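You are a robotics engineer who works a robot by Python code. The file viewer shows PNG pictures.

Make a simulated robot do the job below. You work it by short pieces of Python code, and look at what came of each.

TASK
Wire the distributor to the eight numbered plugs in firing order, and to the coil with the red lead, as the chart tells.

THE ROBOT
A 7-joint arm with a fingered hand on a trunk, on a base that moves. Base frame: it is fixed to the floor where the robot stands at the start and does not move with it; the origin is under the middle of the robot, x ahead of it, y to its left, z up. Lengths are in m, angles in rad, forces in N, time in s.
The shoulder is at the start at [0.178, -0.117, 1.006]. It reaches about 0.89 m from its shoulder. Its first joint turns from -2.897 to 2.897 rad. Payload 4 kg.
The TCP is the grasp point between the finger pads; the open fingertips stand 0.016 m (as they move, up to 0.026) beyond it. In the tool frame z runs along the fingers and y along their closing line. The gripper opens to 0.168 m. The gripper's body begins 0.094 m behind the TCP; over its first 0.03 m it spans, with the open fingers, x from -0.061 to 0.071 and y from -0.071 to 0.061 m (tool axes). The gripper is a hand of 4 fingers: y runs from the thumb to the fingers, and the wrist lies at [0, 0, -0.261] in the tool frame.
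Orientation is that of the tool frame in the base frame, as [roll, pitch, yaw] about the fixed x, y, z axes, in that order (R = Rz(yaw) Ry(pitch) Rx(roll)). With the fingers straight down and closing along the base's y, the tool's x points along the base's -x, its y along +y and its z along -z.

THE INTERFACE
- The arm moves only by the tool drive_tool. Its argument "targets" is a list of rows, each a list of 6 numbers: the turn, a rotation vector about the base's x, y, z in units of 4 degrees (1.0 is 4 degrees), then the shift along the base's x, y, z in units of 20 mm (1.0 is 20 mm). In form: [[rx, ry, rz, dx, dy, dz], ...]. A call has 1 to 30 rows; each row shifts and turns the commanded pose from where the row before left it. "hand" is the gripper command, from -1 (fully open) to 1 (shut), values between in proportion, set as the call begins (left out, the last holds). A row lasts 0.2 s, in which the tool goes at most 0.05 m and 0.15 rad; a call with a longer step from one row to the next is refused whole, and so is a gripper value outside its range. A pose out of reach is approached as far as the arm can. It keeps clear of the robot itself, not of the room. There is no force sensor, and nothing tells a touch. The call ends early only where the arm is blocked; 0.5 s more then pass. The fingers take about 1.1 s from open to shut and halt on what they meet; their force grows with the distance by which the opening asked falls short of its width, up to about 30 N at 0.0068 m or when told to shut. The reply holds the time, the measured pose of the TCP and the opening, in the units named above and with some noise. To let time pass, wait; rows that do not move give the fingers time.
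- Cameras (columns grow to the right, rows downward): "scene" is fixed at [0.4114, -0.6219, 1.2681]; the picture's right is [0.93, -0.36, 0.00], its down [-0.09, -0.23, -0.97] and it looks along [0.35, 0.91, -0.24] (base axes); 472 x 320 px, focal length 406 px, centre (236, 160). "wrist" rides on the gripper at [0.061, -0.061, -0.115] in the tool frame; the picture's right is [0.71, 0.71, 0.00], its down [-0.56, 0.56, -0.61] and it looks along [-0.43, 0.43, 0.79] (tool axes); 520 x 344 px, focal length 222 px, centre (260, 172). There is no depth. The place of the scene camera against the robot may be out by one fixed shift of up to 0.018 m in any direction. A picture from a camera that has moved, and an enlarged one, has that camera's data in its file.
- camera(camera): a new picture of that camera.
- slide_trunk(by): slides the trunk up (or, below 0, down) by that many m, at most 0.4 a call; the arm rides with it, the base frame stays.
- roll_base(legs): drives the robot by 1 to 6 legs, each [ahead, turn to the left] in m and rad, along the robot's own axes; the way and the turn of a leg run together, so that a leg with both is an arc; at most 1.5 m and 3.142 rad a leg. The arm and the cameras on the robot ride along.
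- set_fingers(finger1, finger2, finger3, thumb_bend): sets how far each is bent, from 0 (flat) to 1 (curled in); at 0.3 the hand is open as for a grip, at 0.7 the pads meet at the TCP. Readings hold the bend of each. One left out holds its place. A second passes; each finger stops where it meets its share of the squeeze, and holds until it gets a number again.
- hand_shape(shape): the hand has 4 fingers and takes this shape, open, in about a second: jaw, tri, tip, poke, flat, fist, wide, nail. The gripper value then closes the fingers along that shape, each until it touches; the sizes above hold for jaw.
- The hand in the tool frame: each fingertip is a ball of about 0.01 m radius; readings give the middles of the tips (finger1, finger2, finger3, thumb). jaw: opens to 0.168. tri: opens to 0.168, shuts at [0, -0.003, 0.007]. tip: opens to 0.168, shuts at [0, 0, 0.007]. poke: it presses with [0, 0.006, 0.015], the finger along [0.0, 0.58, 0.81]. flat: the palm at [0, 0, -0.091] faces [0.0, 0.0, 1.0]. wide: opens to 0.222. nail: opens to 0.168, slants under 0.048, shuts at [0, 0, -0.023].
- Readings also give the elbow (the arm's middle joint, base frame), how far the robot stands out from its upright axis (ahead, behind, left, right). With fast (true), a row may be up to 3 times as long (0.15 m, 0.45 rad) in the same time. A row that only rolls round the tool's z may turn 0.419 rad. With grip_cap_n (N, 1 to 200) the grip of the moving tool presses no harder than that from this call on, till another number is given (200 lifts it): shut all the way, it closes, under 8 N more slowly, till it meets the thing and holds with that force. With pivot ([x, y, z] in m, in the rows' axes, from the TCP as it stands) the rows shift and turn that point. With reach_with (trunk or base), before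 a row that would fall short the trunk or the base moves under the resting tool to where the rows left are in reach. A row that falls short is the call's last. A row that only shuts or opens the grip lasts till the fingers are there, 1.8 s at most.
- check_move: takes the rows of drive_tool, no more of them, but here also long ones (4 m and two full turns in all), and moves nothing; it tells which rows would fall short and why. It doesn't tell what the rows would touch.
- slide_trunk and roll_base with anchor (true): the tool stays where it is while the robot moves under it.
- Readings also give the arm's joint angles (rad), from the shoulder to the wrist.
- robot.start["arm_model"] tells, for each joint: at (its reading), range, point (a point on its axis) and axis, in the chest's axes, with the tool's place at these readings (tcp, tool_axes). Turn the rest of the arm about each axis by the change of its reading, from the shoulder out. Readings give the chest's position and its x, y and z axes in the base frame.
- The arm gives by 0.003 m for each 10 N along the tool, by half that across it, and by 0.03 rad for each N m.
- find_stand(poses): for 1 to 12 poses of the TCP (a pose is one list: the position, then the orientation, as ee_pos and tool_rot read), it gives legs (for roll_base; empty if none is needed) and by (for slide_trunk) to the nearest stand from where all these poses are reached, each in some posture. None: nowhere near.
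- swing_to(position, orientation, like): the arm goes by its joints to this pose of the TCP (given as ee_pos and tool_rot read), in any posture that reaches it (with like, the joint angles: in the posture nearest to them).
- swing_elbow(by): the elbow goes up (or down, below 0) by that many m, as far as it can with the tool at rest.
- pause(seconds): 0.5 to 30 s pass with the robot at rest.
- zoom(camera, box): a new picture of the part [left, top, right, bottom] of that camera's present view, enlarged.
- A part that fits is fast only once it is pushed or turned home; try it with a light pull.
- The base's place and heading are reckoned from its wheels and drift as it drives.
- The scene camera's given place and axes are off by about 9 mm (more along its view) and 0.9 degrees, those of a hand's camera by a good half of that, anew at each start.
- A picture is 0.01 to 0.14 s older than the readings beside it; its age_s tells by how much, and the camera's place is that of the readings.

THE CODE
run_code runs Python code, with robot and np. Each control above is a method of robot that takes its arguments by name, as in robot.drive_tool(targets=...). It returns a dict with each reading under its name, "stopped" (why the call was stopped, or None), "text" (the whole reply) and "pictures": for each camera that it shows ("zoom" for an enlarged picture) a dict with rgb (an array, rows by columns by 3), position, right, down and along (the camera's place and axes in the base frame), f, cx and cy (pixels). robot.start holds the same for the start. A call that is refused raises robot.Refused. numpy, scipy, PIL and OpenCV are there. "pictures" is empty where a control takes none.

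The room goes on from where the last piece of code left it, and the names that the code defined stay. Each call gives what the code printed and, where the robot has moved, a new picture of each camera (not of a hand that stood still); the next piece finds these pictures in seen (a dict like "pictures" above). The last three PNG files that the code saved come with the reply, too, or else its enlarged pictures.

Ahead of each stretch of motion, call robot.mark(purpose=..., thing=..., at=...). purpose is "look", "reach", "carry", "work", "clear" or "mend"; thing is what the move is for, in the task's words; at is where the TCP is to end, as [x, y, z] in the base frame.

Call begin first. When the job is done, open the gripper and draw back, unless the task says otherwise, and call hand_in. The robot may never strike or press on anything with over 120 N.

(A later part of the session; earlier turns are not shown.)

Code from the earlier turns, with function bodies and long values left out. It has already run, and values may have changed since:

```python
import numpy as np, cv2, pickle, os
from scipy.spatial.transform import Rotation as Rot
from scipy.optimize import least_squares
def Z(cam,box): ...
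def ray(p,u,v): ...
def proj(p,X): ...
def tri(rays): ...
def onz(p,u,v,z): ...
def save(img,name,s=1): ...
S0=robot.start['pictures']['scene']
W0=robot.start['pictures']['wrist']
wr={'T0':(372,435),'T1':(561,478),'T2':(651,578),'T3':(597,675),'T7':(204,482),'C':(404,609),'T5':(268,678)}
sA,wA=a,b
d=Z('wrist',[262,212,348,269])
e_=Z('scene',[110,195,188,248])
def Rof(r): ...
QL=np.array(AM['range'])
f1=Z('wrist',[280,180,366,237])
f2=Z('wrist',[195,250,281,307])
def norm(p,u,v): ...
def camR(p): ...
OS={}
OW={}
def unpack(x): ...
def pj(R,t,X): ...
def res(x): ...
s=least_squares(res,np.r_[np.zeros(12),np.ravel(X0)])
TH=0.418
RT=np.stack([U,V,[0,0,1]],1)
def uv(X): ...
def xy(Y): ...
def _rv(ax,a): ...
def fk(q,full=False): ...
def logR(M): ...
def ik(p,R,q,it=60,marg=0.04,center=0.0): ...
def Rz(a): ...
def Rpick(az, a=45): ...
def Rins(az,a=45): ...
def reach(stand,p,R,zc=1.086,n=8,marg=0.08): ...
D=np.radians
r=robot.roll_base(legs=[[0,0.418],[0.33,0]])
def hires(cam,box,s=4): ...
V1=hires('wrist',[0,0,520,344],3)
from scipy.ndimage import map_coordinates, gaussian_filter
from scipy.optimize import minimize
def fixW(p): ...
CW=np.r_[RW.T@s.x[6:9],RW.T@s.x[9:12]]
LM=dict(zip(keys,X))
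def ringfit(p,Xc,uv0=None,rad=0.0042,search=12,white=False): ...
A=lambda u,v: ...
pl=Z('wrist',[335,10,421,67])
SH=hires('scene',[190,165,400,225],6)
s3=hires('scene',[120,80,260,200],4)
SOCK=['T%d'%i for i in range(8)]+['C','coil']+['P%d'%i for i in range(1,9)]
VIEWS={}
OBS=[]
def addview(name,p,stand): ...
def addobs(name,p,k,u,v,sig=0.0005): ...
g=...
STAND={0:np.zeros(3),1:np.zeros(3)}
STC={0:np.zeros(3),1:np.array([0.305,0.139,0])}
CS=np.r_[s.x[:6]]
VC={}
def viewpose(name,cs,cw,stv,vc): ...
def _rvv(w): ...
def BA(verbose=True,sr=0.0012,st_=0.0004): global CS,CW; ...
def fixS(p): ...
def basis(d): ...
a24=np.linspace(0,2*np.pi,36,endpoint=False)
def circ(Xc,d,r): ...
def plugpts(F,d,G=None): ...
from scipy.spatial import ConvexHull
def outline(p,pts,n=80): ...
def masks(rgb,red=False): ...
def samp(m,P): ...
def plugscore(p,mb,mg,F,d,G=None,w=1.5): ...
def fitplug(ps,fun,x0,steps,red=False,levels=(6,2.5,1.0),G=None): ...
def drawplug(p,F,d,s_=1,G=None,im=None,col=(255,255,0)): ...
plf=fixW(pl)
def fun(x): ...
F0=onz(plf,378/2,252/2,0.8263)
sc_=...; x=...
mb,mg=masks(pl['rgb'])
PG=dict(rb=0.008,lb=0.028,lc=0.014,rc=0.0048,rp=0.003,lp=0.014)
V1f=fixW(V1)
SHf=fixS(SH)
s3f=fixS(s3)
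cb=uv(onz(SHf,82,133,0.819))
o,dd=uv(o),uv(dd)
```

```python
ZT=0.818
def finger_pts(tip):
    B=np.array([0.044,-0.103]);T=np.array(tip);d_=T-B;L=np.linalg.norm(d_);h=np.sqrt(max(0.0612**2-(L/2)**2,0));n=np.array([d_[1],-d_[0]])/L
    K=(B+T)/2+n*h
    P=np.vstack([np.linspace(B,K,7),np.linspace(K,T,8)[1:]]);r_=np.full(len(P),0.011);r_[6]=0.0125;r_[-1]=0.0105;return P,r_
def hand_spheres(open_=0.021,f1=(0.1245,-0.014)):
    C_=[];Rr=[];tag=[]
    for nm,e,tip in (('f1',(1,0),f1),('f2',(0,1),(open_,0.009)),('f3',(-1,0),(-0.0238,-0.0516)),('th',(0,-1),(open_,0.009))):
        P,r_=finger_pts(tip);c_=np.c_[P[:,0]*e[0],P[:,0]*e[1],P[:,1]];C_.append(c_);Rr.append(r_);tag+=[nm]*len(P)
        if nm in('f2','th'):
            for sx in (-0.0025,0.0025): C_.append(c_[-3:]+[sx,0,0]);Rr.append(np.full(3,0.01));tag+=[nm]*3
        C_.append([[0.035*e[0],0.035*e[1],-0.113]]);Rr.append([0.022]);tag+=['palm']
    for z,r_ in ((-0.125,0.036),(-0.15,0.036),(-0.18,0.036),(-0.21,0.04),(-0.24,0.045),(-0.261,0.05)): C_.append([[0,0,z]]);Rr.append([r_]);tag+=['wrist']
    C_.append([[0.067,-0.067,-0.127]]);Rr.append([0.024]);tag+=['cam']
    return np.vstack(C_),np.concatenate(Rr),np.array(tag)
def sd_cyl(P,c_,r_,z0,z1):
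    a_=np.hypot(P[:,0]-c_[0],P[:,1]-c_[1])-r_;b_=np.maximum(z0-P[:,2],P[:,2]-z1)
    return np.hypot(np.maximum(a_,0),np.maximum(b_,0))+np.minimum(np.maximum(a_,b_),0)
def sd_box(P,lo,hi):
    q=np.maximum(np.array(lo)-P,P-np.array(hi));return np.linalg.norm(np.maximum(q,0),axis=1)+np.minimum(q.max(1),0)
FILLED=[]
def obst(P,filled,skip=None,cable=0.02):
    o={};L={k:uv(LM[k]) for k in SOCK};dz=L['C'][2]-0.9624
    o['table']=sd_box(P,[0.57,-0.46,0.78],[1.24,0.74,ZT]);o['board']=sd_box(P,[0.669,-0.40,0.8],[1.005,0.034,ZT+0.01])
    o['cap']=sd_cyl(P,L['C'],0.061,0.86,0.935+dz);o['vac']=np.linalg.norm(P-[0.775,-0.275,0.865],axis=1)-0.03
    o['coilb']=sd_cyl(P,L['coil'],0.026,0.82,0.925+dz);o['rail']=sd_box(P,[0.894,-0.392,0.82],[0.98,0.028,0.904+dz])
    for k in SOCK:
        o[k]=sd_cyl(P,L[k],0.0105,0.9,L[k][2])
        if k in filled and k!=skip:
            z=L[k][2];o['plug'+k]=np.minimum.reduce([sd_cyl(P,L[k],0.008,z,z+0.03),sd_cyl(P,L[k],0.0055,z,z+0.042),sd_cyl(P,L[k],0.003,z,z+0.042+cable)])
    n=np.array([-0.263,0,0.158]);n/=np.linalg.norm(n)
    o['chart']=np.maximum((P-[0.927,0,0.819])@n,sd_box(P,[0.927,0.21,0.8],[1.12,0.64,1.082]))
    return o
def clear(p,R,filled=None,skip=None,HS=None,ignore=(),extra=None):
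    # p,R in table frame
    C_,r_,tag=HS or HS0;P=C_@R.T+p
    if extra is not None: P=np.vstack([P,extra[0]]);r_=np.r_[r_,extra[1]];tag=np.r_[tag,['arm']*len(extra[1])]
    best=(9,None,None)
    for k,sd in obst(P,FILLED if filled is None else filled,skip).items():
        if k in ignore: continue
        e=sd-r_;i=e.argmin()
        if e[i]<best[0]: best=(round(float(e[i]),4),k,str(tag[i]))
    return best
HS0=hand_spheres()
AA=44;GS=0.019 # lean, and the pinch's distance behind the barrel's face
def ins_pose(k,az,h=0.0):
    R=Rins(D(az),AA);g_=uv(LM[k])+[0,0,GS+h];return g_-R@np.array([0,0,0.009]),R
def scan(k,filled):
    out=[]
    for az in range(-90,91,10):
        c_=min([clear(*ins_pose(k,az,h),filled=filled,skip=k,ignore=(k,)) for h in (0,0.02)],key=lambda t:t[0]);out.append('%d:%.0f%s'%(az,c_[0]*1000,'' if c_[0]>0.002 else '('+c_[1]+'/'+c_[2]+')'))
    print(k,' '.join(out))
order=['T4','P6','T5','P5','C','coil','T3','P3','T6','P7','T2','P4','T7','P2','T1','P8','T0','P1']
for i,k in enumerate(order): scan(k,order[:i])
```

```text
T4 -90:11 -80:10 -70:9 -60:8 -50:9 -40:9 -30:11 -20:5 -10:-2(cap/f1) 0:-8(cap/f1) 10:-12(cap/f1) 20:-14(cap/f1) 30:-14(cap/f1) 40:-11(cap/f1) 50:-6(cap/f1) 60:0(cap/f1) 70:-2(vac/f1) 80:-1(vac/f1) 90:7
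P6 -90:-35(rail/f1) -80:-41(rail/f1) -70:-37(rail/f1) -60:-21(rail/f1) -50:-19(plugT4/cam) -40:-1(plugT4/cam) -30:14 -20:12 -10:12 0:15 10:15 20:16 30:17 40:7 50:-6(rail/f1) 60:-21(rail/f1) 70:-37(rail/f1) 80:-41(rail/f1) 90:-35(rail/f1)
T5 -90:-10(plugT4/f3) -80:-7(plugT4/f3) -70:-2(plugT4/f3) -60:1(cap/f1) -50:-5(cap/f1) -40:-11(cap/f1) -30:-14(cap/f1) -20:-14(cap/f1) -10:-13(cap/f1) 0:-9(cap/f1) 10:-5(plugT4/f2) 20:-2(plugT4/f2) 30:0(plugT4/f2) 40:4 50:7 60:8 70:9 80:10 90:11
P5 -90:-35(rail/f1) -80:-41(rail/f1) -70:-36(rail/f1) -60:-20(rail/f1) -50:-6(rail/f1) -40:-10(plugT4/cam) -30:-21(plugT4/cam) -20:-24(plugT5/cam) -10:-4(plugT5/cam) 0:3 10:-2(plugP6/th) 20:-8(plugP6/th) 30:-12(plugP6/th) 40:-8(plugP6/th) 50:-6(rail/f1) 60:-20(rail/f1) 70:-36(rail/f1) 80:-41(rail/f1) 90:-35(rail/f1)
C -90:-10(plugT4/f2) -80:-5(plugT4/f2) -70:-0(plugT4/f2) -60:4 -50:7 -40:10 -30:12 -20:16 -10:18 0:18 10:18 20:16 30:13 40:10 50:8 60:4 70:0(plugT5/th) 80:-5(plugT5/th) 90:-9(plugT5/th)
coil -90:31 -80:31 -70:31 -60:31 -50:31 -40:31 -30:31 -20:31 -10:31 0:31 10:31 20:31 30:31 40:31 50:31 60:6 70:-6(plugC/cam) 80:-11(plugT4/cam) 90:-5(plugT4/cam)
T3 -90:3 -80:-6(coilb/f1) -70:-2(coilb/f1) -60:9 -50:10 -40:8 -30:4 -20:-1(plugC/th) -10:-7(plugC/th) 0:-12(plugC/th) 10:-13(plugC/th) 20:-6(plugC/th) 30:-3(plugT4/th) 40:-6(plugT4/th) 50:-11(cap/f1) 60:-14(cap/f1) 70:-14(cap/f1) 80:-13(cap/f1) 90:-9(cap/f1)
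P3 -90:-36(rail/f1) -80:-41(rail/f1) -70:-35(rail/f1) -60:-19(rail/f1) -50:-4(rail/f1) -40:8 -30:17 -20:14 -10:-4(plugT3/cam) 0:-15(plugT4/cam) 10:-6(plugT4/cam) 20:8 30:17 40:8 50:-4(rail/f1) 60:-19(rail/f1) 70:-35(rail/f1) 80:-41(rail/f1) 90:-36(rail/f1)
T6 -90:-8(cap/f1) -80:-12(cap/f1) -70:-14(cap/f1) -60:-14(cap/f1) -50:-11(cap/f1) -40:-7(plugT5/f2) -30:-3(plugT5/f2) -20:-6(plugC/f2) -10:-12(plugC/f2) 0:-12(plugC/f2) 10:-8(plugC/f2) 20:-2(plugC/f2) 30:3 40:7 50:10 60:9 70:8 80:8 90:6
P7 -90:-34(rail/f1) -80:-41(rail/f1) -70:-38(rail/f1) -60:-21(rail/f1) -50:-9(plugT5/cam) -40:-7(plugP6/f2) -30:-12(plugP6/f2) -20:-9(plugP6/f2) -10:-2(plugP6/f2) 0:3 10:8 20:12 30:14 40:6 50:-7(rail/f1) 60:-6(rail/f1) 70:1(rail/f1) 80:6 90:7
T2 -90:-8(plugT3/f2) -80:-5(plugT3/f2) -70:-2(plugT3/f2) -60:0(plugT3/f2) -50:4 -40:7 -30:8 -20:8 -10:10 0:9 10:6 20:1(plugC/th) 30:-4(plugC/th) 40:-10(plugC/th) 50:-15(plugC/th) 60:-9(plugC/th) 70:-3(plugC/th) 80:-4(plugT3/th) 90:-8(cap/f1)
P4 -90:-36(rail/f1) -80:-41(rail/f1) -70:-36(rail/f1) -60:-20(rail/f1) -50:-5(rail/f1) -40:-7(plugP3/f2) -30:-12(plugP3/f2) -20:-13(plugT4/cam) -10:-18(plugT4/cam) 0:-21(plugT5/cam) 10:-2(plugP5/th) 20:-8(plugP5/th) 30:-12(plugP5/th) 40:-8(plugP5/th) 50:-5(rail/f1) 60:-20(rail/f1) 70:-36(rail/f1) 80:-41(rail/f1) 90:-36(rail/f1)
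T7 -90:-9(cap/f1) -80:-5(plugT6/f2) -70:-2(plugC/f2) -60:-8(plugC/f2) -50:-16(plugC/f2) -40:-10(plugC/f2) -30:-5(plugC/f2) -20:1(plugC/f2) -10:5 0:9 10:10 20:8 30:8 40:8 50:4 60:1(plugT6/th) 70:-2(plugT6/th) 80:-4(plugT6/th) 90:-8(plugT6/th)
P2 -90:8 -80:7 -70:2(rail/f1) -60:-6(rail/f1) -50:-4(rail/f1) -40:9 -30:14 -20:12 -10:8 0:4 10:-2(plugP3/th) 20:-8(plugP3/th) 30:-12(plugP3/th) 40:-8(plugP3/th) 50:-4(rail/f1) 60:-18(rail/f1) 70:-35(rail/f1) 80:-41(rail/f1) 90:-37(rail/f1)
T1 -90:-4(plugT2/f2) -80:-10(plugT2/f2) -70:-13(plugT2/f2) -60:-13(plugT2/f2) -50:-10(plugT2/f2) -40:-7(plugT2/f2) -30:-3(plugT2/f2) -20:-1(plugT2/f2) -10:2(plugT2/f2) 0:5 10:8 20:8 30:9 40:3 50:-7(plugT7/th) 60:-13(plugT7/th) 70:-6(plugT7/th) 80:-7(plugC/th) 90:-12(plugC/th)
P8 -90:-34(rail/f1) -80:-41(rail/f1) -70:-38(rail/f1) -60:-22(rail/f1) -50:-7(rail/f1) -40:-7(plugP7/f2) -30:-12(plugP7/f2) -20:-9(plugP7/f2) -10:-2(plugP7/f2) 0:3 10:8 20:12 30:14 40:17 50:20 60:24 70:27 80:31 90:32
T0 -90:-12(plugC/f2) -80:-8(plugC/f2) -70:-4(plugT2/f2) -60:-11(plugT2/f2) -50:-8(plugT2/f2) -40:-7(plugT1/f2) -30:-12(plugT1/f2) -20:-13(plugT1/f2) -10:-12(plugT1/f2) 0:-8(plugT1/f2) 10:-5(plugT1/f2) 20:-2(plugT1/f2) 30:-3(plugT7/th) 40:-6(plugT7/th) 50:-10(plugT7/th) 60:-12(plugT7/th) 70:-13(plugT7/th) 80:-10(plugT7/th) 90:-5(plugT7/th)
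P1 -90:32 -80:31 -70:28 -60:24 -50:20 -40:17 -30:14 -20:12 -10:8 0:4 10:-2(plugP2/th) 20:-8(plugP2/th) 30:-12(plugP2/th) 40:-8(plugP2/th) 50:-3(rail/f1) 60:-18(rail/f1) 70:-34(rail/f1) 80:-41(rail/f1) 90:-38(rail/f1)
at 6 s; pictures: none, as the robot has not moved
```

```python
PAIR={'T0':'P1','T1':'P8','T2':'P4','T3':'P3','T4':'P6','T5':'P5','T6':'P7','T7':'P2','C':'coil'}
AZS=np.arange(-60,61,5);CM={}
for k in SOCK:
    M=np.full((len(AZS),len(SOCK)+1),9.)
    for i,az in enumerate(AZS):
        for h in (0,0.018):
            p,R=ins_pose(k,az,h);P=HS0[0]@R.T+p
            for n,sd in obst(P,SOCK,k,cable=0.012).items():
                if n==k: continue
                j=SOCK.index(n[4:]) if n.startswith('plug') else -1
                M[i,j]=min(M[i,j],(sd-HS0[1]).min())
    CM[k]=M
def bestaz(k,filled):
    v=CM[k][:,[SOCK.index(f) for f in filled]+[-1]].min(1);w=np.minimum(v,0.008)-0.00003*np.maximum(np.abs(AZS)-25,0)-1e-6*np.abs(AZS);i=w.argmax();return w[i],AZS[i],v[i]
from functools import lru_cache
@lru_cache(None)
def dp(done):
    if len(done)==9: return 0,()
    filled=[x for t in done for x in (t,PAIR[t])];best=None
    for t in PAIR:
        if t in done: continue
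        for a_,b_ in ((t,PAIR[t]),(PAIR[t],t)):
            w1,z1,v1=bestaz(a_,filled);w2,z2,v2=bestaz(b_,filled+[a_]);c_,rest=dp(tuple(sorted(done+(t,))))
            c_+=np.exp(-w1/0.003)+np.exp(-w2/0.003)+(0.01 if a_!=t else 0)
            if best is None or c_<best[0]: best=(c_,((a_,int(z1),round(v1*1000)),(b_,int(z2),round(v2*1000)))+rest)
    return best
print(dp(()))
for t in PAIR: print(t,round(dp((t,))[0],2),dp((t,))[1])
```

```text
(np.float64(3.3439963194221125), (('T5', 30, 10), ('P5', 10, 8), ('T4', -55, 9), ('P6', 15, 10), ('T2', 0, 11), ('P4', -30, 12), ('T3', -25, 4), ('P3', -20, 12), ('C', 45, 9), ('coil', 0, 31), ('T6', 45, 9), ('P7', 15, 10), ('T7', 0, 9), ('P2', -10, 8), ('T1', 20, 8), ('P8', 15, 10), ('T0', 25, -2), ('P1', -10, 8)))
T0 3.76 (('T5', 30, 10), ('P5', 10, 8), ('T4', -55, 9), ('P6', 15, 10), ('T6', 10, 9), ('P7', 15, 10), ('C', -5, 9), ('coil', 0, 31), ('T2', -15, 9), ('P4', -30, 12), ('T3', -30, 4), ('P3', -20, 12), ('T1', 60, 4), ('P8', 15, 10), ('T7', -25, -2), ('P2', 0, 3))
T1 4.75 (('T4', -25, 9), ('P6', 0, 15), ('T3', -5, 8), ('P3', -20, 14), ('T2', 20, 4), ('P4', 20, 10), ('T5', 55, 9), ('P5', 0, 3), ('T6', 25, 9), ('P7', 0, 3), ('C', 20, 0), ('coil', 0, 31), ('T7', 15, 9), ('P2', -10, 8), ('T0', 25, -2), ('P1', -10, 8))
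T2 3.21 (('T5', 30, 10), ('P5', 15, 10), ('T4', -50, 8), ('P6', 15, 10), ('T3', -25, 4), ('P3', -20, 12), ('C', 45, 9), ('coil', 0, 31), ('T6', 45, 9), ('P7', 15, 10), ('T7', 0, 9), ('P2', -10, 8), ('T1', 20, 8), ('P8', 15, 10), ('T0', 25, -2), ('P1', -10, 8))
T3 3.58 (('T4', -20, 3), ('P6', 0, 15), ('T2', 0, 11), ('P4', 20, 10), ('T5', 55, 9), ('P5', 0, 3), ('C', 45, 9), ('coil', 0, 31), ('T6', 45, 9), ('P7', 15, 10), ('T7', 0, 9), ('P2', -10, 8), ('T1', 20, 8), ('P8', 15, 10), ('T0', 25, -2), ('P1', -10, 8))
T4 3.21 (('P5', -15, 10), ('T5', 55, 9), ('T2', 0, 11), ('P4', -30, 12), ('T3', -25, 4), ('P3', -20, 12), ('C', 45, 9), ('coil', 0, 31), ('T6', 45, 9), ('P7', 15, 10), ('T7', 0, 9), ('P2', -10, 8), ('T1', 20, 8), ('P8', 15, 10), ('T0', 25, -2), ('P1', -10, 8))
T5 3.2 (('T4', -55, 9), ('P6', 15, 10), ('T2', 0, 11), ('P4', -30, 12), ('T3', -25, 4), ('P3', -20, 12), ('C', 45, 9), ('coil', 0, 31), ('T6', 45, 9), ('P7', 15, 10), ('T7', 0, 9), ('P2', -10, 8), ('T1', 20, 8), ('P8', 15, 10), ('T0', 25, -2), ('P1', -10, 8))
T6 3.73 (('T5', 20, 4), ('P5', 10, 8), ('T4', -55, 9), ('P6', 0, 3), ('C', 0, 9), ('coil', 0, 31), ('T2', 0, 9), ('P4', -30, 12), ('T3', -30, 4), ('P3', -20, 12), ('T7', 0, 9), ('P2', -10, 8), ('T1', 20, 8), ('P8', 15, 10), ('T0', 25, -2), ('P1', -10, 8))
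T7 3.65 (('T4', -25, 9), ('P6', 0, 15), ('T3', -10, 9), ('P3', 20, 11), ('T2', 0, 11), ('P4', 20, 10), ('T5', 55, 9), ('P5', 0, 3), ('C', 40, 7), ('coil', 0, 31), ('T6', 30, 3), ('P7', 15, 10), ('T1', 20, 8), ('P8', 15, 10), ('T0', 25, -2), ('P1', -10, 8))
C 5.23 (('T4', -15, 0), ('P6', 0, 15), ('P5', -15, 10), ('T5', -60, 0), ('T2', 0, 9), ('P4', -30, 12), ('T6', 45, 9), ('P7', 15, 10), ('T3', -30, 4), ('P3', -20, 12), ('T7', 0, 9), ('P2', -10, 8), ('T1', 20, 8), ('P8', 15, 10), ('T0', 25, -2), ('P1', -10, 8))
at 6 s; pictures: none, as the robot has not moved
```

```python
from scipy.spatial.transform import Slerp
from scipy.interpolate import PchipInterpolator
ST={'r':r,'cmd':None,'stand':1}
def upd(r_):
    if 'ee_pos' in r_: ST['r']=r_
    return r_
def cur(): r_=ST['r'];return np.array(r_['ee_pos']),Rof(r_)
def mkpath(wps,vmax=0.04,wmax=0.12,start=None,ease=True):
    p0_,R0_=start or ST['cmd'] or cur();P=[p0_]+[np.array(w[0],float) for w in wps];Rr=[R0_]+[w[1] for w in wps]
    seg=[max(np.linalg.norm(P[i+1]-P[i])/(wps[i][2] if len(wps[i])>2 else vmax),np.linalg.norm(logR(Rr[i+1]@Rr[i].T))/wmax,0.3) for i in range(len(wps))]
    T=np.r_[0,np.cumsum(seg)];sl=Slerp(T,Rot.from_matrix(np.array(Rr)));ip=PchipInterpolator(T,np.array(P)) if len(P)>2 else (lambda t:P[0]+np.outer(t/T[-1],P[1]-P[0]))
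    n=int(np.ceil(T[-1]))+(1 if ease and T[-1]>1.5 else 0)
    while True:
        w=np.ones(n)
        if ease and n>=3: w[0]=w[-1]=0.5
        t=np.minimum(np.cumsum(w)/w.sum()*T[-1],T[-1]);pp=np.vstack([p0_,ip(t)]);RR=np.concatenate([[R0_],sl(t).as_matrix()])
        dp_=np.diff(pp,axis=0);dw=np.array([logR(RR[i+1]@RR[i].T) for i in range(n)])
        if np.linalg.norm(dp_,axis=1).max()<0.049 and np.linalg.norm(dw,axis=1).max()<0.147: break
        n+=1
    return np.c_[dw/np.radians(4),dp_/0.02],pp,RR
def chestT():
    r_=ST['r'];return np.array(r_['chest position']),np.array(r_['chest axes']).T
def armsph(q):
    _,_,pts,_=fk(q,True);c_,Rc=chestT();pts=pts@Rc.T+c_
    P=np.vstack([np.linspace(pts[2],pts[3],6),np.linspace(pts[3],pts[5],8)]);return uv(b2w(P)),np.full(len(P),0.055)
def b2w(X):
    k=ST['stand'];o=STAND[k];c_=STC[k];return (np.asarray(X)-c_)@Rz(o[2]).T+c_+[o[0],o[1],0]
def w2b(X):
    k=ST['stand'];o=STAND[k];c_=STC[k];return (np.asarray(X)-c_-[o[0],o[1],0])@Rz(o[2])+c_
def t2b(p,R): return w2b(xy(p)),Rz(-STAND[ST['stand']][2])@RT@R
def b2t(p,R): return uv(b2w(p)),RT.T@Rz(STAND[ST['stand']][2])@R
def simpath(pp,RR,q=None,show=True,**kw):
    q=np.array(ST['r']['joint angles']) if q is None else q;c_,Rc=chestT();worst=(9,);emax=0
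    for i,(p,R) in enumerate(zip(pp,RR)):
        q,e=ik(Rc.T@(p-c_),Rc.T@R,q,marg=0.01);emax=max(emax,e);cl=clear(*b2t(p,R),extra=armsph(q),**kw)
        if cl[0]<worst[0]: worst=cl+(i,)
        if show and (i%4==0 or i==len(pp)-1 or e>1e-3): print(i,np.round(q,2),round(e,4),cl)
    print('n',len(pp)-1,'ikerr',round(emax,4),'worst',worst,'q',np.round(q,2));return q
def go(wps,dry=False,show=False,vmax=0.04,wmax=0.12,ease=True,cap=None,**kw):
    rows,pp,RR=mkpath(wps,vmax,wmax,ease=ease)
    if dry:
        simpath(pp,RR,show=show,**kw);print(robot.check_move(targets=rows[:30].tolist())['text']);return
    for i in range(0,len(rows),30):
        a_=dict(targets=rows[i:i+30].tolist())
        if cap: a_['grip_cap_n']=cap
        r_=upd(robot.drive_tool(**a_));j=min(i+30,len(rows));ST['cmd']=(pp[j],RR[j])
        p,R=cur();e=p-pp[j];w=logR(R@RR[j].T)
        if r_['stopped'] or np.linalg.norm(e)>0.006 or np.linalg.norm(w)>0.04:
            print('STOPPED',r_['stopped'],e,w,r_['text']);ST['cmd']=None;return False
    print('t',r_['t'],'at',uv(b2w(p)),'err mm',np.round(e*1000,1),'rot',np.round(w,3),'q',r_['joint angles'],'trunk',r_['chest position'][2]);return True
def pick_pose(F,az,h=0.0,back=0.0,a=None):
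    # F: barrel face centre (table frame); az: pin heading
    R=Rpick(az,a or AA);d_=np.array([np.cos(az),np.sin(az),0]);g_=np.array([F[0],F[1],ZT+0.011+h])-d_*(GS+back)
    return g_-R@np.array([0,0,0.009]),R
F2=uv([x[0],x[1],0.826]);az2=x[2]-TH;print(F2,np.degrees(az2))
pA=t2b(*pick_pose(F2,az2,0.10,0.04))
go([pA],dry=True,show=True)
```

```text
[0.6333 0.0111 0.826 ] -90.08572051991513
0 [ 0.79 -0.82 -0.16  1.74 -0.4   1.57 -1.14] 0.0 (0.16, 'T3', 'th')
4 [ 1.34 -1.61  0.35  1.3  -1.02  1.72 -0.63] 0.0 (0.1117, 'coil', 'f2')
8 [ 1.36 -1.85  0.54  1.28 -1.24  1.83 -0.55] 0.0 (0.0682, 'coil', 'th')
12 [ 1.27 -2.03  0.72  1.3  -1.36  1.91 -0.55] 0.0 (0.0633, 'coilb', 'th')
16 [ 1.12 -2.12  0.89  1.3  -1.4   1.95 -0.6 ] 0.0002 (0.0951, 'coilb', 'th')
n 16 ikerr 0.0002 worst (0.0559, 'coil', 'th', 10) q [ 1.12 -2.12  0.89  1.3  -1.4   1.95 -0.6 ]
every row is in reach
fingertips at the last pose, as now bent (base frame): [[0.581, 0.254, 1.032], [0.465, 0.285, 0.93], [0.541, 0.345, 0.99], [0.635, 0.361, 0.931]]
at 6 s; pictures: scene, wrist
```

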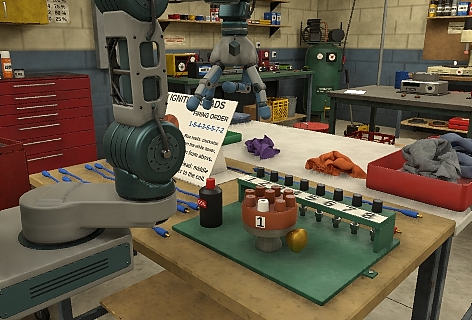

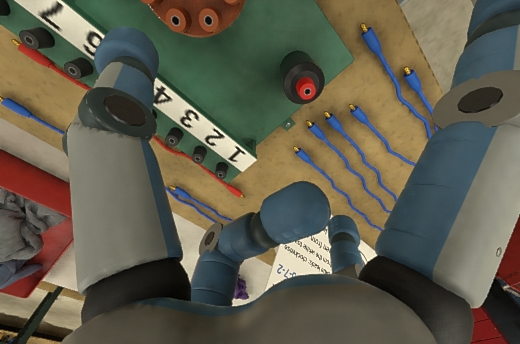

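```python
def ikq1(p,R,q1,seed):
    q=np.array(seed,float);q[0]=q1;lo,hi=QL[:,0],QL[:,1]
    for _ in range(50):
        pp,RR,pts,axs=fk(q,True);e=np.r_[p-pp,0.25*logR(R@RR.T)]
        if np.linalg.norm(e)<2e-4: break
        J=np.vstack([np.cross(axs,pp-pts).T,0.25*axs.T])[:,1:];dq=J.T@np.linalg.solve(J@J.T+1e-4*np.eye(6),e);m=np.abs(dq).max()
        q[1:]+=dq*min(1,0.4/m);q=np.clip(q,lo,hi)
    return q,np.linalg.norm(e)
def postures(pb,Rb,zc=None,chest=None,q1s=np.arange(-2,2.01,0.4),show=True):
    c_,Rc=chest or chestT();c_=c_.copy()
    if zc: c_[2]=zc
    p=Rc.T@(pb-c_);R=Rc.T@Rb;w=p-R[:,2]*0.261;out=[]
    for q1 in q1s:
        sh=np.array([0.06+0.166*np.cos(q1),-0.166*np.sin(q1)]);az=-np.arctan2(w[1]-sh[1],w[0]-sh[0]);best=None
        for q7 in (-1.5,1.5,0,2.8,-2.8):
            for q5 in (-0.8,0.8):
                q,e=ikq1(p,R,q1,[q1,np.clip(az-q1,-2.3,2.3),0.6,1.4,q5,0.9,q7])
                if e<5e-4: best=q;break
            if best is not None: break
        if best is not None:
            m=np.minimum(best-QL[:,0],QL[:,1]-best).min();out.append((m,best))
            if show: print(np.round(best,2),'margin %.2f'%m)
    return out
for nm,(p,R) in dict(pick=pick_pose(F2,az2),T5=ins_pose('T5',33),far=pick_pose([0.68,0.28],D(95)),P5=ins_pose('P5',10)).items():
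    print(nm);postures(*t2b(p,R))
```

```text
pick
[-1.6   1.2   0.6   2.43  0.75  0.36 -2.93] margin 0.08
[-0.   -1.32  0.49  2.53  0.26  0.85 -1.94] margin 0.03
[ 0.4  -1.74  0.59  2.27  0.3   1.02 -1.99] margin 0.30
[ 0.8  -2.1   0.72  1.97  0.46  1.16 -2.18] margin 0.25
T5
[-0.4   1.93  0.69  1.5  -1.39  0.89 -2.5 ] margin 0.07
[-0.    1.55  0.43  1.95 -1.19  0.85 -2.77] margin 0.23
[ 0.4   1.08  0.22  2.25 -1.08  0.76 -2.87] margin 0.13
[ 0.8   0.49  0.1   2.41 -1.    0.61 -2.81] margin 0.15
[ 1.2  -0.19  0.1   2.39 -0.92  0.44 -2.64] margin 0.18
[ 1.6  -0.82  0.22  2.2  -0.84  0.35 -2.46] margin 0.37
[ 2.   -1.32  0.41  1.9  -0.82  0.37 -2.32] margin 0.65
far
[-1.6   2.07  0.72  2.09 -0.81  0.62 -0.16] margin 0.28
[-1.2   1.73  0.6   2.39 -0.72  0.52 -0.36] margin 0.18
[ 0.8  -1.41  0.6   2.36 -0.66 -0.22  0.52] margin 0.21
[ 1.2  -1.81  0.7   2.07 -0.65 -0.07  0.63] margin 0.49
[ 1.6  -2.13  0.83  1.78 -0.68  0.1   0.68] margin 0.23
P5
[-1.2   2.24  1.08  0.8  -0.97  0.62 -1.93] margin 0.12
[-0.8   1.9   0.75  1.42 -0.87  0.46 -2.22] margin 0.46
[-0.4   1.51  0.53  1.83 -0.82  0.35 -2.38] margin 0.62
[-0.    1.05  0.34  2.14 -0.77  0.23 -2.43] margin 0.43
[ 0.4   0.47  0.22  2.31 -0.67  0.1  -2.36] margin 0.26
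[ 0.8  -0.2   0.2   2.31 -0.52 -0.01 -2.16] margin 0.25
[ 1.2  -0.82  0.3   2.15 -0.38 -0.03 -1.98] margin 0.42
[ 1.6  -1.33  0.47  1.86 -0.31  0.05 -1.87] margin 0.70
[ 2.   -1.73  0.68  1.5  -0.31  0.2  -1.82] margin 0.62
at 6 s; pictures: none, as the robot has not moved
```

```python
for h,bk in ((0.1,0.0),(0.05,0.0)):
    print(h);postures(*t2b(*pick_pose(F2,az2,h,bk)),q1s=np.arange(-0.2,1.5,0.2))
pA=t2b(*pick_pose(F2,az2,0.07,0.0))
go([pA],dry=True,show=True)
```

```text
0.1
[ 0.   -1.37  0.06  2.55  0.44  1.26 -2.12] margin 0.01
[ 0.2  -1.59  0.16  2.42  0.45  1.3  -2.13] margin 0.14
[ 0.4  -1.79  0.26  2.28  0.52  1.33 -2.2 ] margin 0.29
[ 0.6  -1.98  0.37  2.12  0.64  1.37 -2.33] margin 0.37
[ 0.8  -2.17  0.49  1.96  0.85  1.39 -2.55] margin 0.19
[ 1.   -2.35  0.65  1.74  1.17  1.41 -2.89] margin 0.01
0.05
[ 0.   -1.34  0.26  2.56  0.31  1.05 -2.01] margin 0.00
[ 0.2  -1.56  0.33  2.43  0.32  1.11 -2.01] margin 0.13
[ 0.4  -1.76  0.41  2.29  0.37  1.17 -2.06] margin 0.27
[ 0.6  -1.95  0.5   2.14  0.45  1.23 -2.16] margin 0.41
[ 0.8  -2.13  0.59  1.99  0.58  1.27 -2.3 ] margin 0.23
[ 1.   -2.3   0.69  1.82  0.77  1.31 -2.51] margin 0.05
0 [ 0.79 -0.82 -0.16  1.74 -0.4   1.57 -1.14] 0.0 (0.16, 'T3', 'th')
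4 [ 1.49 -1.72  0.43  1.21 -0.98  1.73 -0.69] 0.0 (0.1047, 'coil', 'f2')
8 [ 1.57 -1.99  0.65  1.15 -1.28  1.86 -0.59] 0.0 (0.0537, 'coil', 'th')
12 [ 1.59 -2.22  0.86  1.15 -1.46  1.97 -0.56] 0.0001 (0.0361, 'coilb', 'th')
14 [ 1.55 -2.3   0.96  1.14 -1.46  2.   -0.62] 0.0068 (0.0473, 'coilb', 'th')
15 [ 1.47 -2.3   1.    1.16 -1.46  2.   -0.64] 0.0119 (0.0603, 'coilb', 'th')
16 [ 1.43 -2.3   1.02  1.17 -1.46  2.   -0.65] 0.0141 (0.0608, 'board', 'th')
n 16 ikerr 0.0141 worst (0.0349, 'coil', 'th', 11) q [ 1.43 -2.3   1.02  1.17 -1.46  2.   -0.65]
would fall short: row 15 (row 15: joint 2, 5, 6 at its end (1 is at the shoulder); short by 0.02 m and 0.122 rad; another posture of the arm reaches the last pose; with reach_with the robot looks for a place from which the rows are in reach)
fingertips at the last pose, as now bent (base frame): [[0.596, 0.218, 1.002], [0.48, 0.249, 0.9], [0.556, 0.309, 0.96], [0.65, 0.325, 0.901]]
at 6 s; pictures: scene, wrist
```

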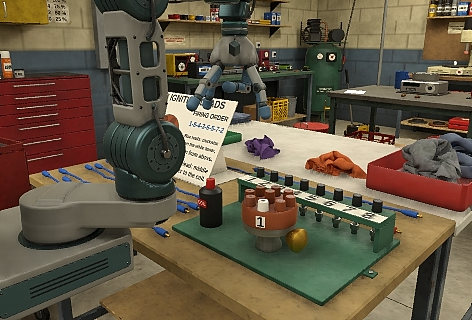

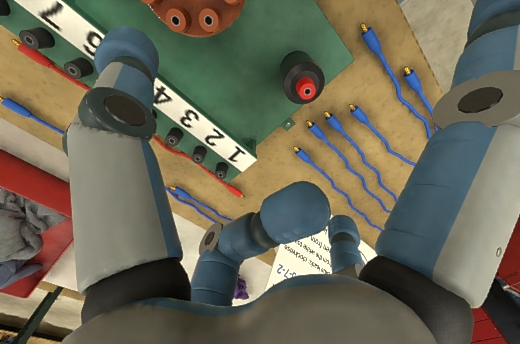

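```python
def simjoint(qs,n=14,show=False,**kw):
    c_,Rc=chestT();qa=np.array(ST['r']['joint angles']);worst=(9,);out=[]
    for qb in qs:
        for t in np.linspace(0,1,n):
            q=qa+(qb-qa)*t;p,R=fk(q);p,R=b2t(Rc@p+c_,Rc@R);cl=clear(p,R,extra=armsph(q),**kw);out.append((p,R))
            if show: print(round(t,2),p,'pin',(R@[np.cos(D(AA)),0,np.sin(D(AA))]).round(2),cl)
            if cl[0]<worst[0]: worst=cl+(round(t,2),)
        qa=qb
    print('joint path worst',worst);return worst
def swing(p,R,q):
    r_=upd(robot.swing_to(position=[float(v) for v in p],orientation=Rot.from_matrix(R).as_euler('xyz').tolist(),like=[float(v) for v in q]));ST['cmd']=(np.array(p),R)
    pp,RR=cur();print('t',r_['t'],r_['stopped'],'at',uv(b2w(pp)),'err',np.round((pp-p)*1000,1),np.round(logR(RR@R.T),3),'q',r_['joint angles'],r_['chest position'][2],r_['fingertips'])
    if r_['stopped']: ST['cmd']=None
    return r_
pA=t2b(*pick_pose(F2,az2,0.10,0.0));qA=postures(*pA,q1s=[0.55])[0][1]
w=simjoint([qA],show=True)
if w[0]>0.03:
    robot.mark(purpose='reach',thing='first blue lead, near plug',at=t2b(*pick_pose(F2,az2))[0].tolist())
    upd(robot.set_fingers(finger2=0.63,thumb_bend=0.63));r=swing(*pA,qA)
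```

```text
[ 0.55 -1.94  0.34  2.16  0.61  1.36 -2.29] margin 0.40
0.0 [ 0.7834 -0.0726  1.1266] pin [-0.72 -0.01 -0.69] (0.1605, 'T3', 'th')
0.08 [ 0.78   -0.0467  1.1067] pin [-0.75 -0.09 -0.65] (0.1401, 'coil', 'f2')
0.15 [ 0.773  -0.0226  1.087 ] pin [-0.77 -0.18 -0.61] (0.1205, 'coil', 'f2')
0.23 [ 0.763  -0.0009  1.0674] pin [-0.78 -0.28 -0.56] (0.1001, 'coil', 'th')
0.31 [0.7504 0.0179 1.0484] pin [-0.76 -0.38 -0.52] (0.0816, 'coil', 'th')
0.38 [0.7357 0.0333 1.03  ] pin [-0.74 -0.48 -0.47] (0.0674, 'coil', 'th')
0.46 [0.7198 0.0451 1.0125] pin [-0.69 -0.58 -0.42] (0.0597, 'coil', 'th')
0.54 [0.7034 0.0532 0.9962] pin [-0.63 -0.68 -0.37] (0.0589, 'coil', 'th')
0.62 [0.6871 0.0575 0.9812] pin [-0.56 -0.77 -0.31] (0.0619, 'coilb', 'th')
0.69 [0.6719 0.0583 0.9679] pin [-0.47 -0.85 -0.26] (0.0628, 'coilb', 'th')
0.77 [0.6584 0.056  0.9565] pin [-0.37 -0.91 -0.2 ] (0.0648, 'coilb', 'th')
0.85 [0.6472 0.0511 0.9472] pin [-0.25 -0.96 -0.13] (0.0672, 'coilb', 'th')
0.92 [0.6387 0.0443 0.9401] pin [-0.13 -0.99 -0.07] (0.069, 'coilb', 'th')
1.0 [0.6334 0.0364 0.9355] pin [-0. -1.  0.] (0.0698, 'coilb', 'th')
joint path worst (0.0589, 'coil', 'th', np.float64(0.54))
t 9.4 None at [0.634  0.0367 0.9355] err [0.5 0.6 0. ] [-0.004  0.001 -0.002] q [0.468, -1.862, 0.293, 2.225, 0.559, 1.354, -2.241] 1.0841 [[0.1245, -0.0001, -0.0139], [0.0006, 0.0239, 0.0063], [0.0238, 0.0001, -0.0516], [0.0006, -0.0245, 0.0076]]
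at 9 s; pictures: scene, wrist
```

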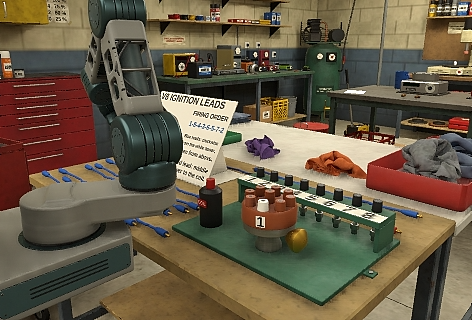

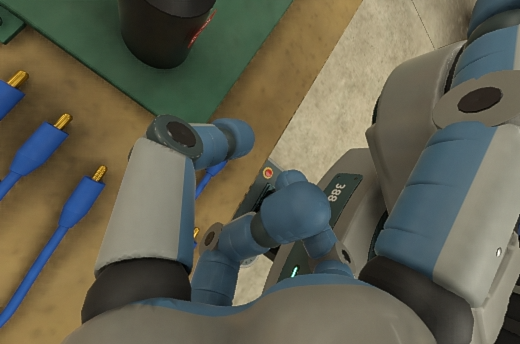

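```python
V2=hires('wrist',[0,0,340,290],3);save(V2['rgb'],'a.png')
```

```text
at 9 s; pictures: a.png
```

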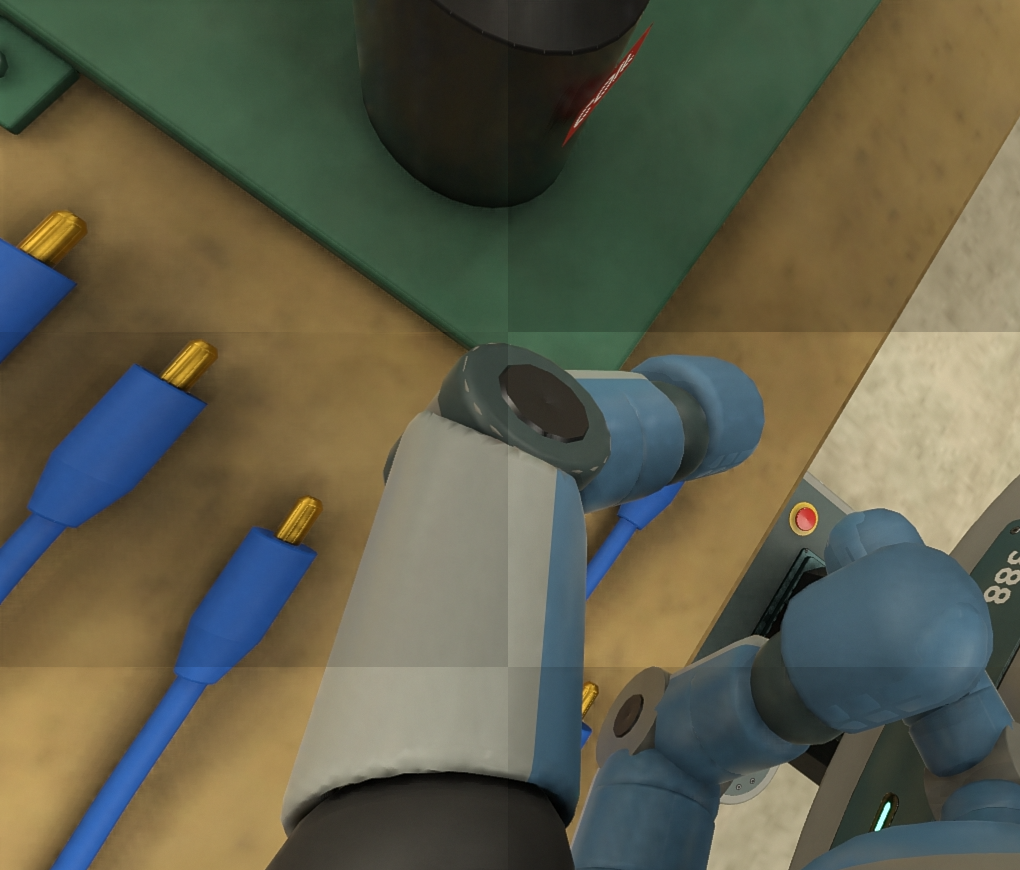

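```python
def flatfit(p,uvF,az,z=None,red=False,levels=(4,2,1.0)):
    z=z or ZT+0.008;F0=onz(p,uvF[0],uvF[1],z)
    fun=lambda x:(np.array([x[0],x[1],z]),np.array([np.cos(x[2]),np.sin(x[2]),0]))
    x,sc_=fitplug([p],fun,[F0[0],F0[1],az],[.002,.002,.06],red=red,levels=levels);return fun(x)+(sc_,)
addview('V2',V2,1);V2f=fixW(V2);V1f=fixW(V1)
ims=[]
for vn,p,items in (('V1',V1f,dict(L3=(1063,329),L4=(989,351),L5=(935,377),L2=(1100,95),L1=(1225,221))),('V2',V2f,dict(L3=(285,541),L4=(172,385))),('S',fixS(e_),dict(L3=(352,107),L2=(339,237),L1=(143,170))),('V0',fixW(d),dict(L5=(299,173))),('V0',fixW(f1),dict(L2=(230,123)))):
    im=None
    for k,u in items.items():
        F,dd,sc_=flatfit(p,u,-np.pi/2+TH);print(vn,k,uv(F),np.degrees(np.arctan2(dd[1],dd[0])-TH).round(1),round(sc_,2));im=drawplug(p,F,dd,im=im)
        for nm,Xp in ((k+'F',F),(k+'R',F-dd*0.042)):
            LM.setdefault(nm,Xp);addobs(vn,p,nm,*proj(p,Xp),0.0012 if vn!='S' else 0.0005)
    ims.append(im)
addobs('V2',V2,'L3tip',203,352,0.002);addobs('V2',V2,'L2R',633,517,0.004);addobs('V2',V2,'L1tip',589,692,0.003)
LM['L5tip']=onz(V1f,926,368,0.826);addobs('V2',V2,'L5tip',69,227,0.002);addobs('V1',V1,'L5tip',926.5,368,0.0015);addobs('V0',d,'L5tip',563/2,336/2,0.001)
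BA()
for k in LM:
    if k[0]=='L': print(k,uv(LM[k]))
save(ims[1][300:720,0:420],'a.png');save(ims[0][50:520,860:1300],'b.png');save(ims[2],'c.png')
```

```text
V1 L3 [0.7133 0.1124 0.826 ] -85.2 0.49
V1 L4 [0.7567 0.0913 0.826 ] -89.6 0.49
V1 L5 [0.7932 0.082  0.826 ] -89.3 0.51
V1 L2 [0.6332 0.0111 0.826 ] -90.1 0.52
V1 L1 [0.6109 0.1207 0.826 ] -89.1 0.5
V2 L3 [0.7079 0.1054 0.826 ] -84.7 0.44
V2 L4 [0.7514 0.0843 0.826 ] -89.4 0.39
S L3 [0.7133 0.1123 0.826 ] -84.9 0.53
S L2 [0.6331 0.0107 0.826 ] -90.1 0.53
S L1 [0.6108 0.1207 0.826 ] -89.0 0.52
V0 L5 [0.7936 0.0748 0.826 ] -89.4 0.55
V0 L2 [0.6332 0.0046 0.826 ] -90.4 0.55
cost 15.475956986771028 CS [-0.0341  0.0079  0.001   0.0042  0.0038  0.0032] 
CW [ 0.0029 -0.004  -0.0026 -0.0029 -0.0021 -0.0038] sd [0.0015 0.0033 0.0042 0.0026 0.0024 0.0029] {0: array([0.0042, 0.0052, 0.0053]), 1: array([0., 0., 0.])}
S 30 0.3 1.1 None
V0 23 0.26 1.1 [0.0005 0.     0.     0.     0.     0.0002]
V1 23 0.52 1.8 [-0.0006 -0.0003 -0.     -0.     -0.     -0.0002]
V2 8 0.51 1.8 [ 0. -0.  0.  0.  0.  0.]
C [0.7774 0.118  0.967 ] [ 0.7584 -0.2078  0.967 ] [0.0028 0.0012 0.0041]
T4 [0.8085 0.1514 0.9612] [ 0.8003 -0.1899  0.9612] [0.0031 0.0012 0.0042]
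coil [0.6942 0.276  0.9532] [ 0.7465 -0.0296  0.9532] [0.0024 0.0013 0.0042]
P1 [0.8726 0.3738 0.9334] [ 0.9492 -0.0126  0.9334] [0.0037 0.0024 0.0043]
P8 [1.0171 0.0586 0.9334] [ 0.9533 -0.3593  0.9334] [0.0049 0.0023 0.0043]
bc [0.5997 0.2966 0.8338] [0.6685 0.0277 0.8338] [0.0022 0.0016 0.0049]
L2tip [0.5814 0.2511 0.8326] [ 0.6333 -0.0065  0.8326] [0.0021 0.0013 0.0049]
L2tip [ 0.6333 -0.0065  0.8326]
L1tip [0.6116 0.1024 0.8325]
L3tip [0.7551 0.0734 0.833 ]
L1b [0.6074 0.6454 0.8326]
L3b [0.6636 0.634  0.8327]
L3F [0.7126 0.1054 0.8317]
L3R [0.7089 0.1465 0.8319]
L4F [0.7557 0.0848 0.8302]
L4R [0.7553 0.1263 0.8303]
L5F [0.7915 0.0744 0.8322]
L5R [0.7911 0.1161 0.8321]
L2F [0.6332 0.0044 0.8321]
L2R [0.6333 0.0457 0.8323]
L1F [0.6112 0.113  0.8321]
L1R [0.6105 0.1546 0.832 ]
L5tip [0.7909 0.0647 0.8332]
at 9 s; pictures: a.png, b.png, c.png
```

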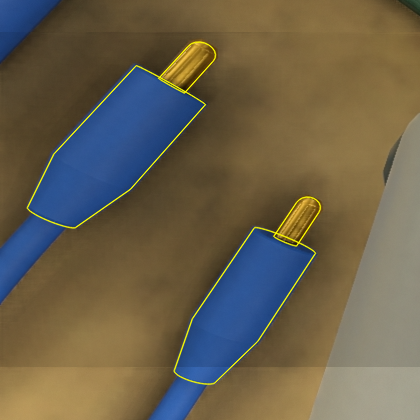

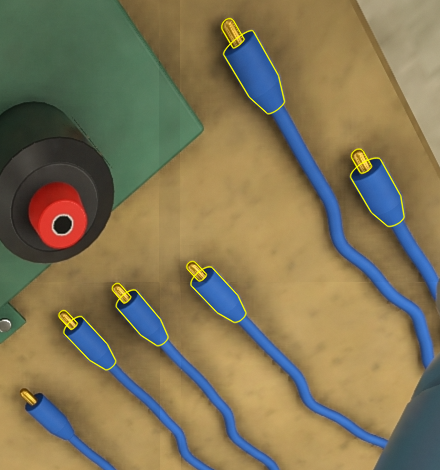

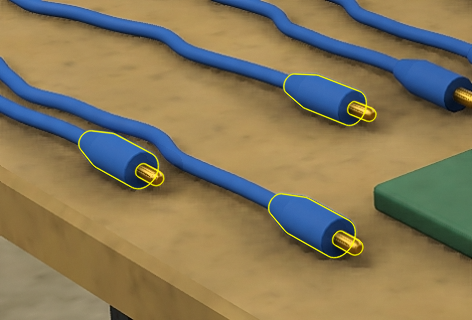

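```python
ZT=0.824
F2=uv(LM['L2F'])+[-0.0015,0,0];az2=D(-90.1)
pB=t2b(*pick_pose(F2,az2,0.022,0.0))
go([pB],dry=True)
go([pB],vmax=0.025)
print(ST['r']['fingertips'])
V3=hires('wrist',[120,60,380,260],3);save(V3['rgb'],'a.png')
```

```text
n 3 ikerr 0.0 worst (0.0168, 'board', 'th', 3) q [ 0.55 -1.9   0.52  2.2   0.37  1.15 -2.07]
every row is in reach
fingertips at the last pose, as now bent (base frame): [[0.598, 0.21, 0.96], [0.545, 0.27, 0.859], [0.558, 0.301, 0.918], [0.589, 0.289, 0.858]]
t 10.5 at [0.6315 0.0282 0.8624] err mm [ 0.4 -1.4 -1.1] rot [-0.004  0.    -0.004] q [0.531, -1.868, 0.517, 2.224, 0.365, 1.136, -2.063] trunk 1.0842
[[0.1245, -0.0001, -0.0139], [0.0006, 0.0239, 0.0063], [0.0238, 0.0001, -0.0516], [0.0006, -0.0245, 0.0076]]
at 11 s; pictures: scene, wrist, a.png
```

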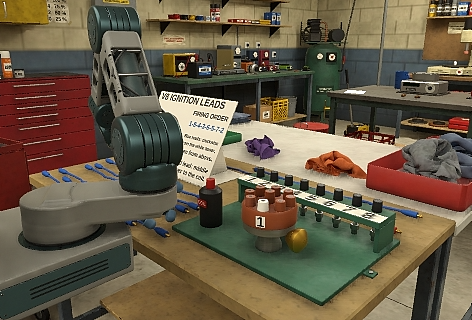

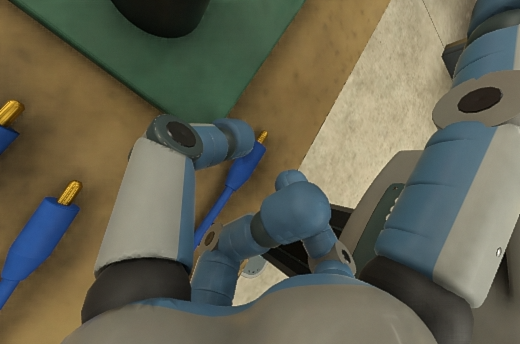

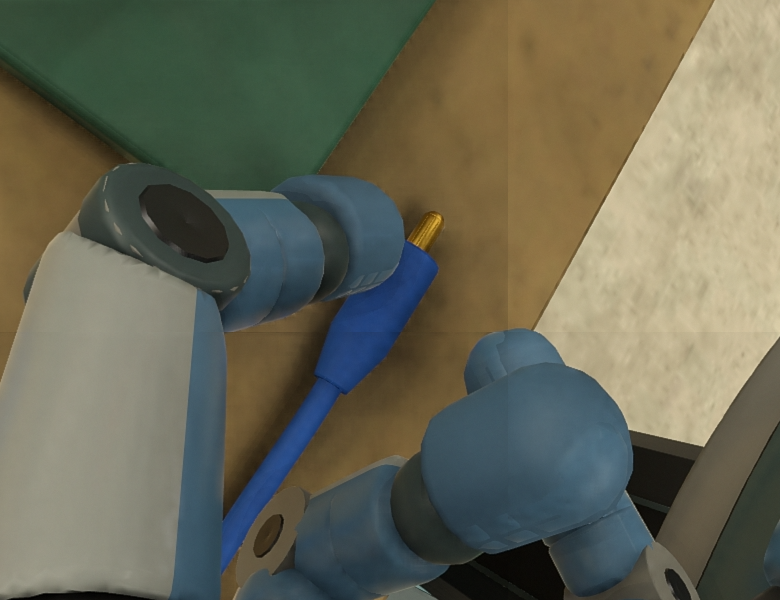

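```python
def tipsW(r_=None):
    r_=r_ or ST['r'];return b2w(np.array(r_['fingertips'])@Rof(r_).T+r_['ee_pos'])
sph=np.random.default_rng(1).normal(size=(600,3));sph/=np.linalg.norm(sph,axis=1)[:,None]
def drawball(p,Xc,im,s_=1,r_=0.01,col=(255,80,255)):
    if (Xc-p['position'])@p['along']<0.03: return im
    H=outline(p,Xc+sph*r_)[2];cv2.polylines(im,[((H*s_-0.5)*16).astype(np.int32)],True,col,1,cv2.LINE_AA,4);return im
def fixW(p):
    R=camR(p);q=dict(p);Q=Rz(STAND[ST['stand']][2]);q['position']=b2w(p['position']+R@CW[3:]);q['right'],q['down'],q['along']=(Q@R@_rvv(CW[:3])).T;return q
sz=fixS(Z('scene',[125,192,203,245]));dL=xy([np.cos(az2),np.sin(az2),0])
im=drawplug(sz,LM['L2F'],dL,2)
for t in tipsW(): drawball(sz,t,im,2)
save(im,'a.png')
V3f=fixW(V3);im=drawplug(V3f,LM['L2F'],dL,1)
for t in tipsW(): drawball(V3f,t,im,1)
save(im,'b.png')
```

```text
at 11 s; pictures: a.png, b.png
```

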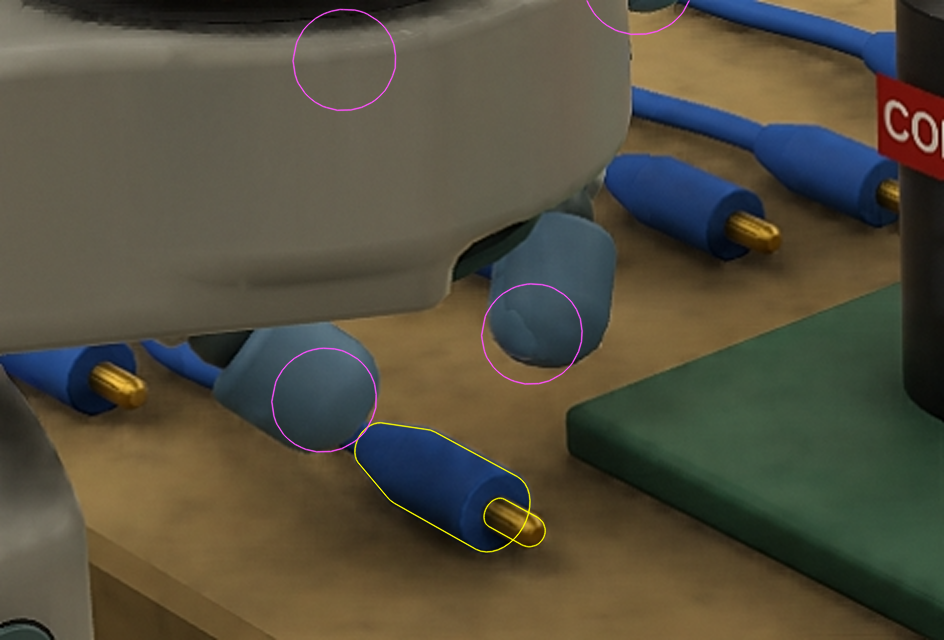

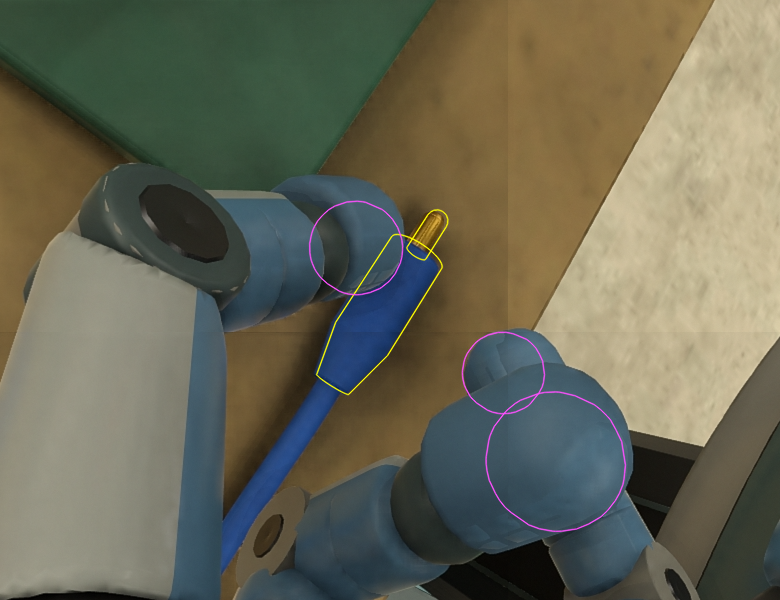

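```python
def state(tag=''):
    r_=ST['r'];p,R=cur();c_=ST['cmd']
    print(tag,'t',r_['t'],'err',None if c_ is None else np.round((p-c_[0])*1000,1),None if c_ is None else np.round(logR(R@c_[1].T),3),'bend',r_['bend'],'f2',r_['fingertips'][1],'th',r_['fingertips'][3],'f3',r_['fingertips'][2],'tipz',tipsW()[[1,3],2])
go([t2b(*pick_pose(F2,az2,0.002,0.0))],vmax=0.012);state()
go([t2b(*pick_pose(F2,az2,-0.001,0.0))],vmax=0.012);state()
sz=fixS(Z('scene',[125,200,203,253]));im=drawplug(sz,LM['L2F'],dL,2)
for t in tipsW(): drawball(sz,t,im,2)
save(im,'a.png')
```

```text
t 11.5 at [0.6316 0.0284 0.841 ] err mm [ 0.4 -1.2 -2.5] rot [-0.003  0.002 -0.004] q [0.578, -1.906, 0.607, 2.175, 0.347, 1.091, -2.049] trunk 1.0861
 t 11.5 err [ 0.4 -1.2 -2.5] [-0.003  0.002 -0.004] bend [0.04, 0.63, 1.0, 0.63] f2 [0.0006, 0.0239, 0.0063] th [0.0006, -0.0245, 0.0076] f3 [0.0238, 0.0001, -0.0516] tipz [0.837  0.8359]
t 12.0 at [0.632  0.029  0.8406] err mm [ 0.5 -0.5  0.1] rot [-0.003  0.002 -0.004] q [0.578, -1.906, 0.614, 2.173, 0.344, 1.086, -2.046] trunk 1.0861
 t 12.0 err [ 0.5 -0.5  0.1] [-0.003  0.002 -0.004] bend [0.04, 0.63, 1.0, 0.63] f2 [0.0006, 0.0239, 0.0063] th [0.0006, -0.0245, 0.0076] f3 [0.0238, 0.0001, -0.0516] tipz [0.8366 0.8355]
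at 12 s; pictures: scene, wrist, a.png
```

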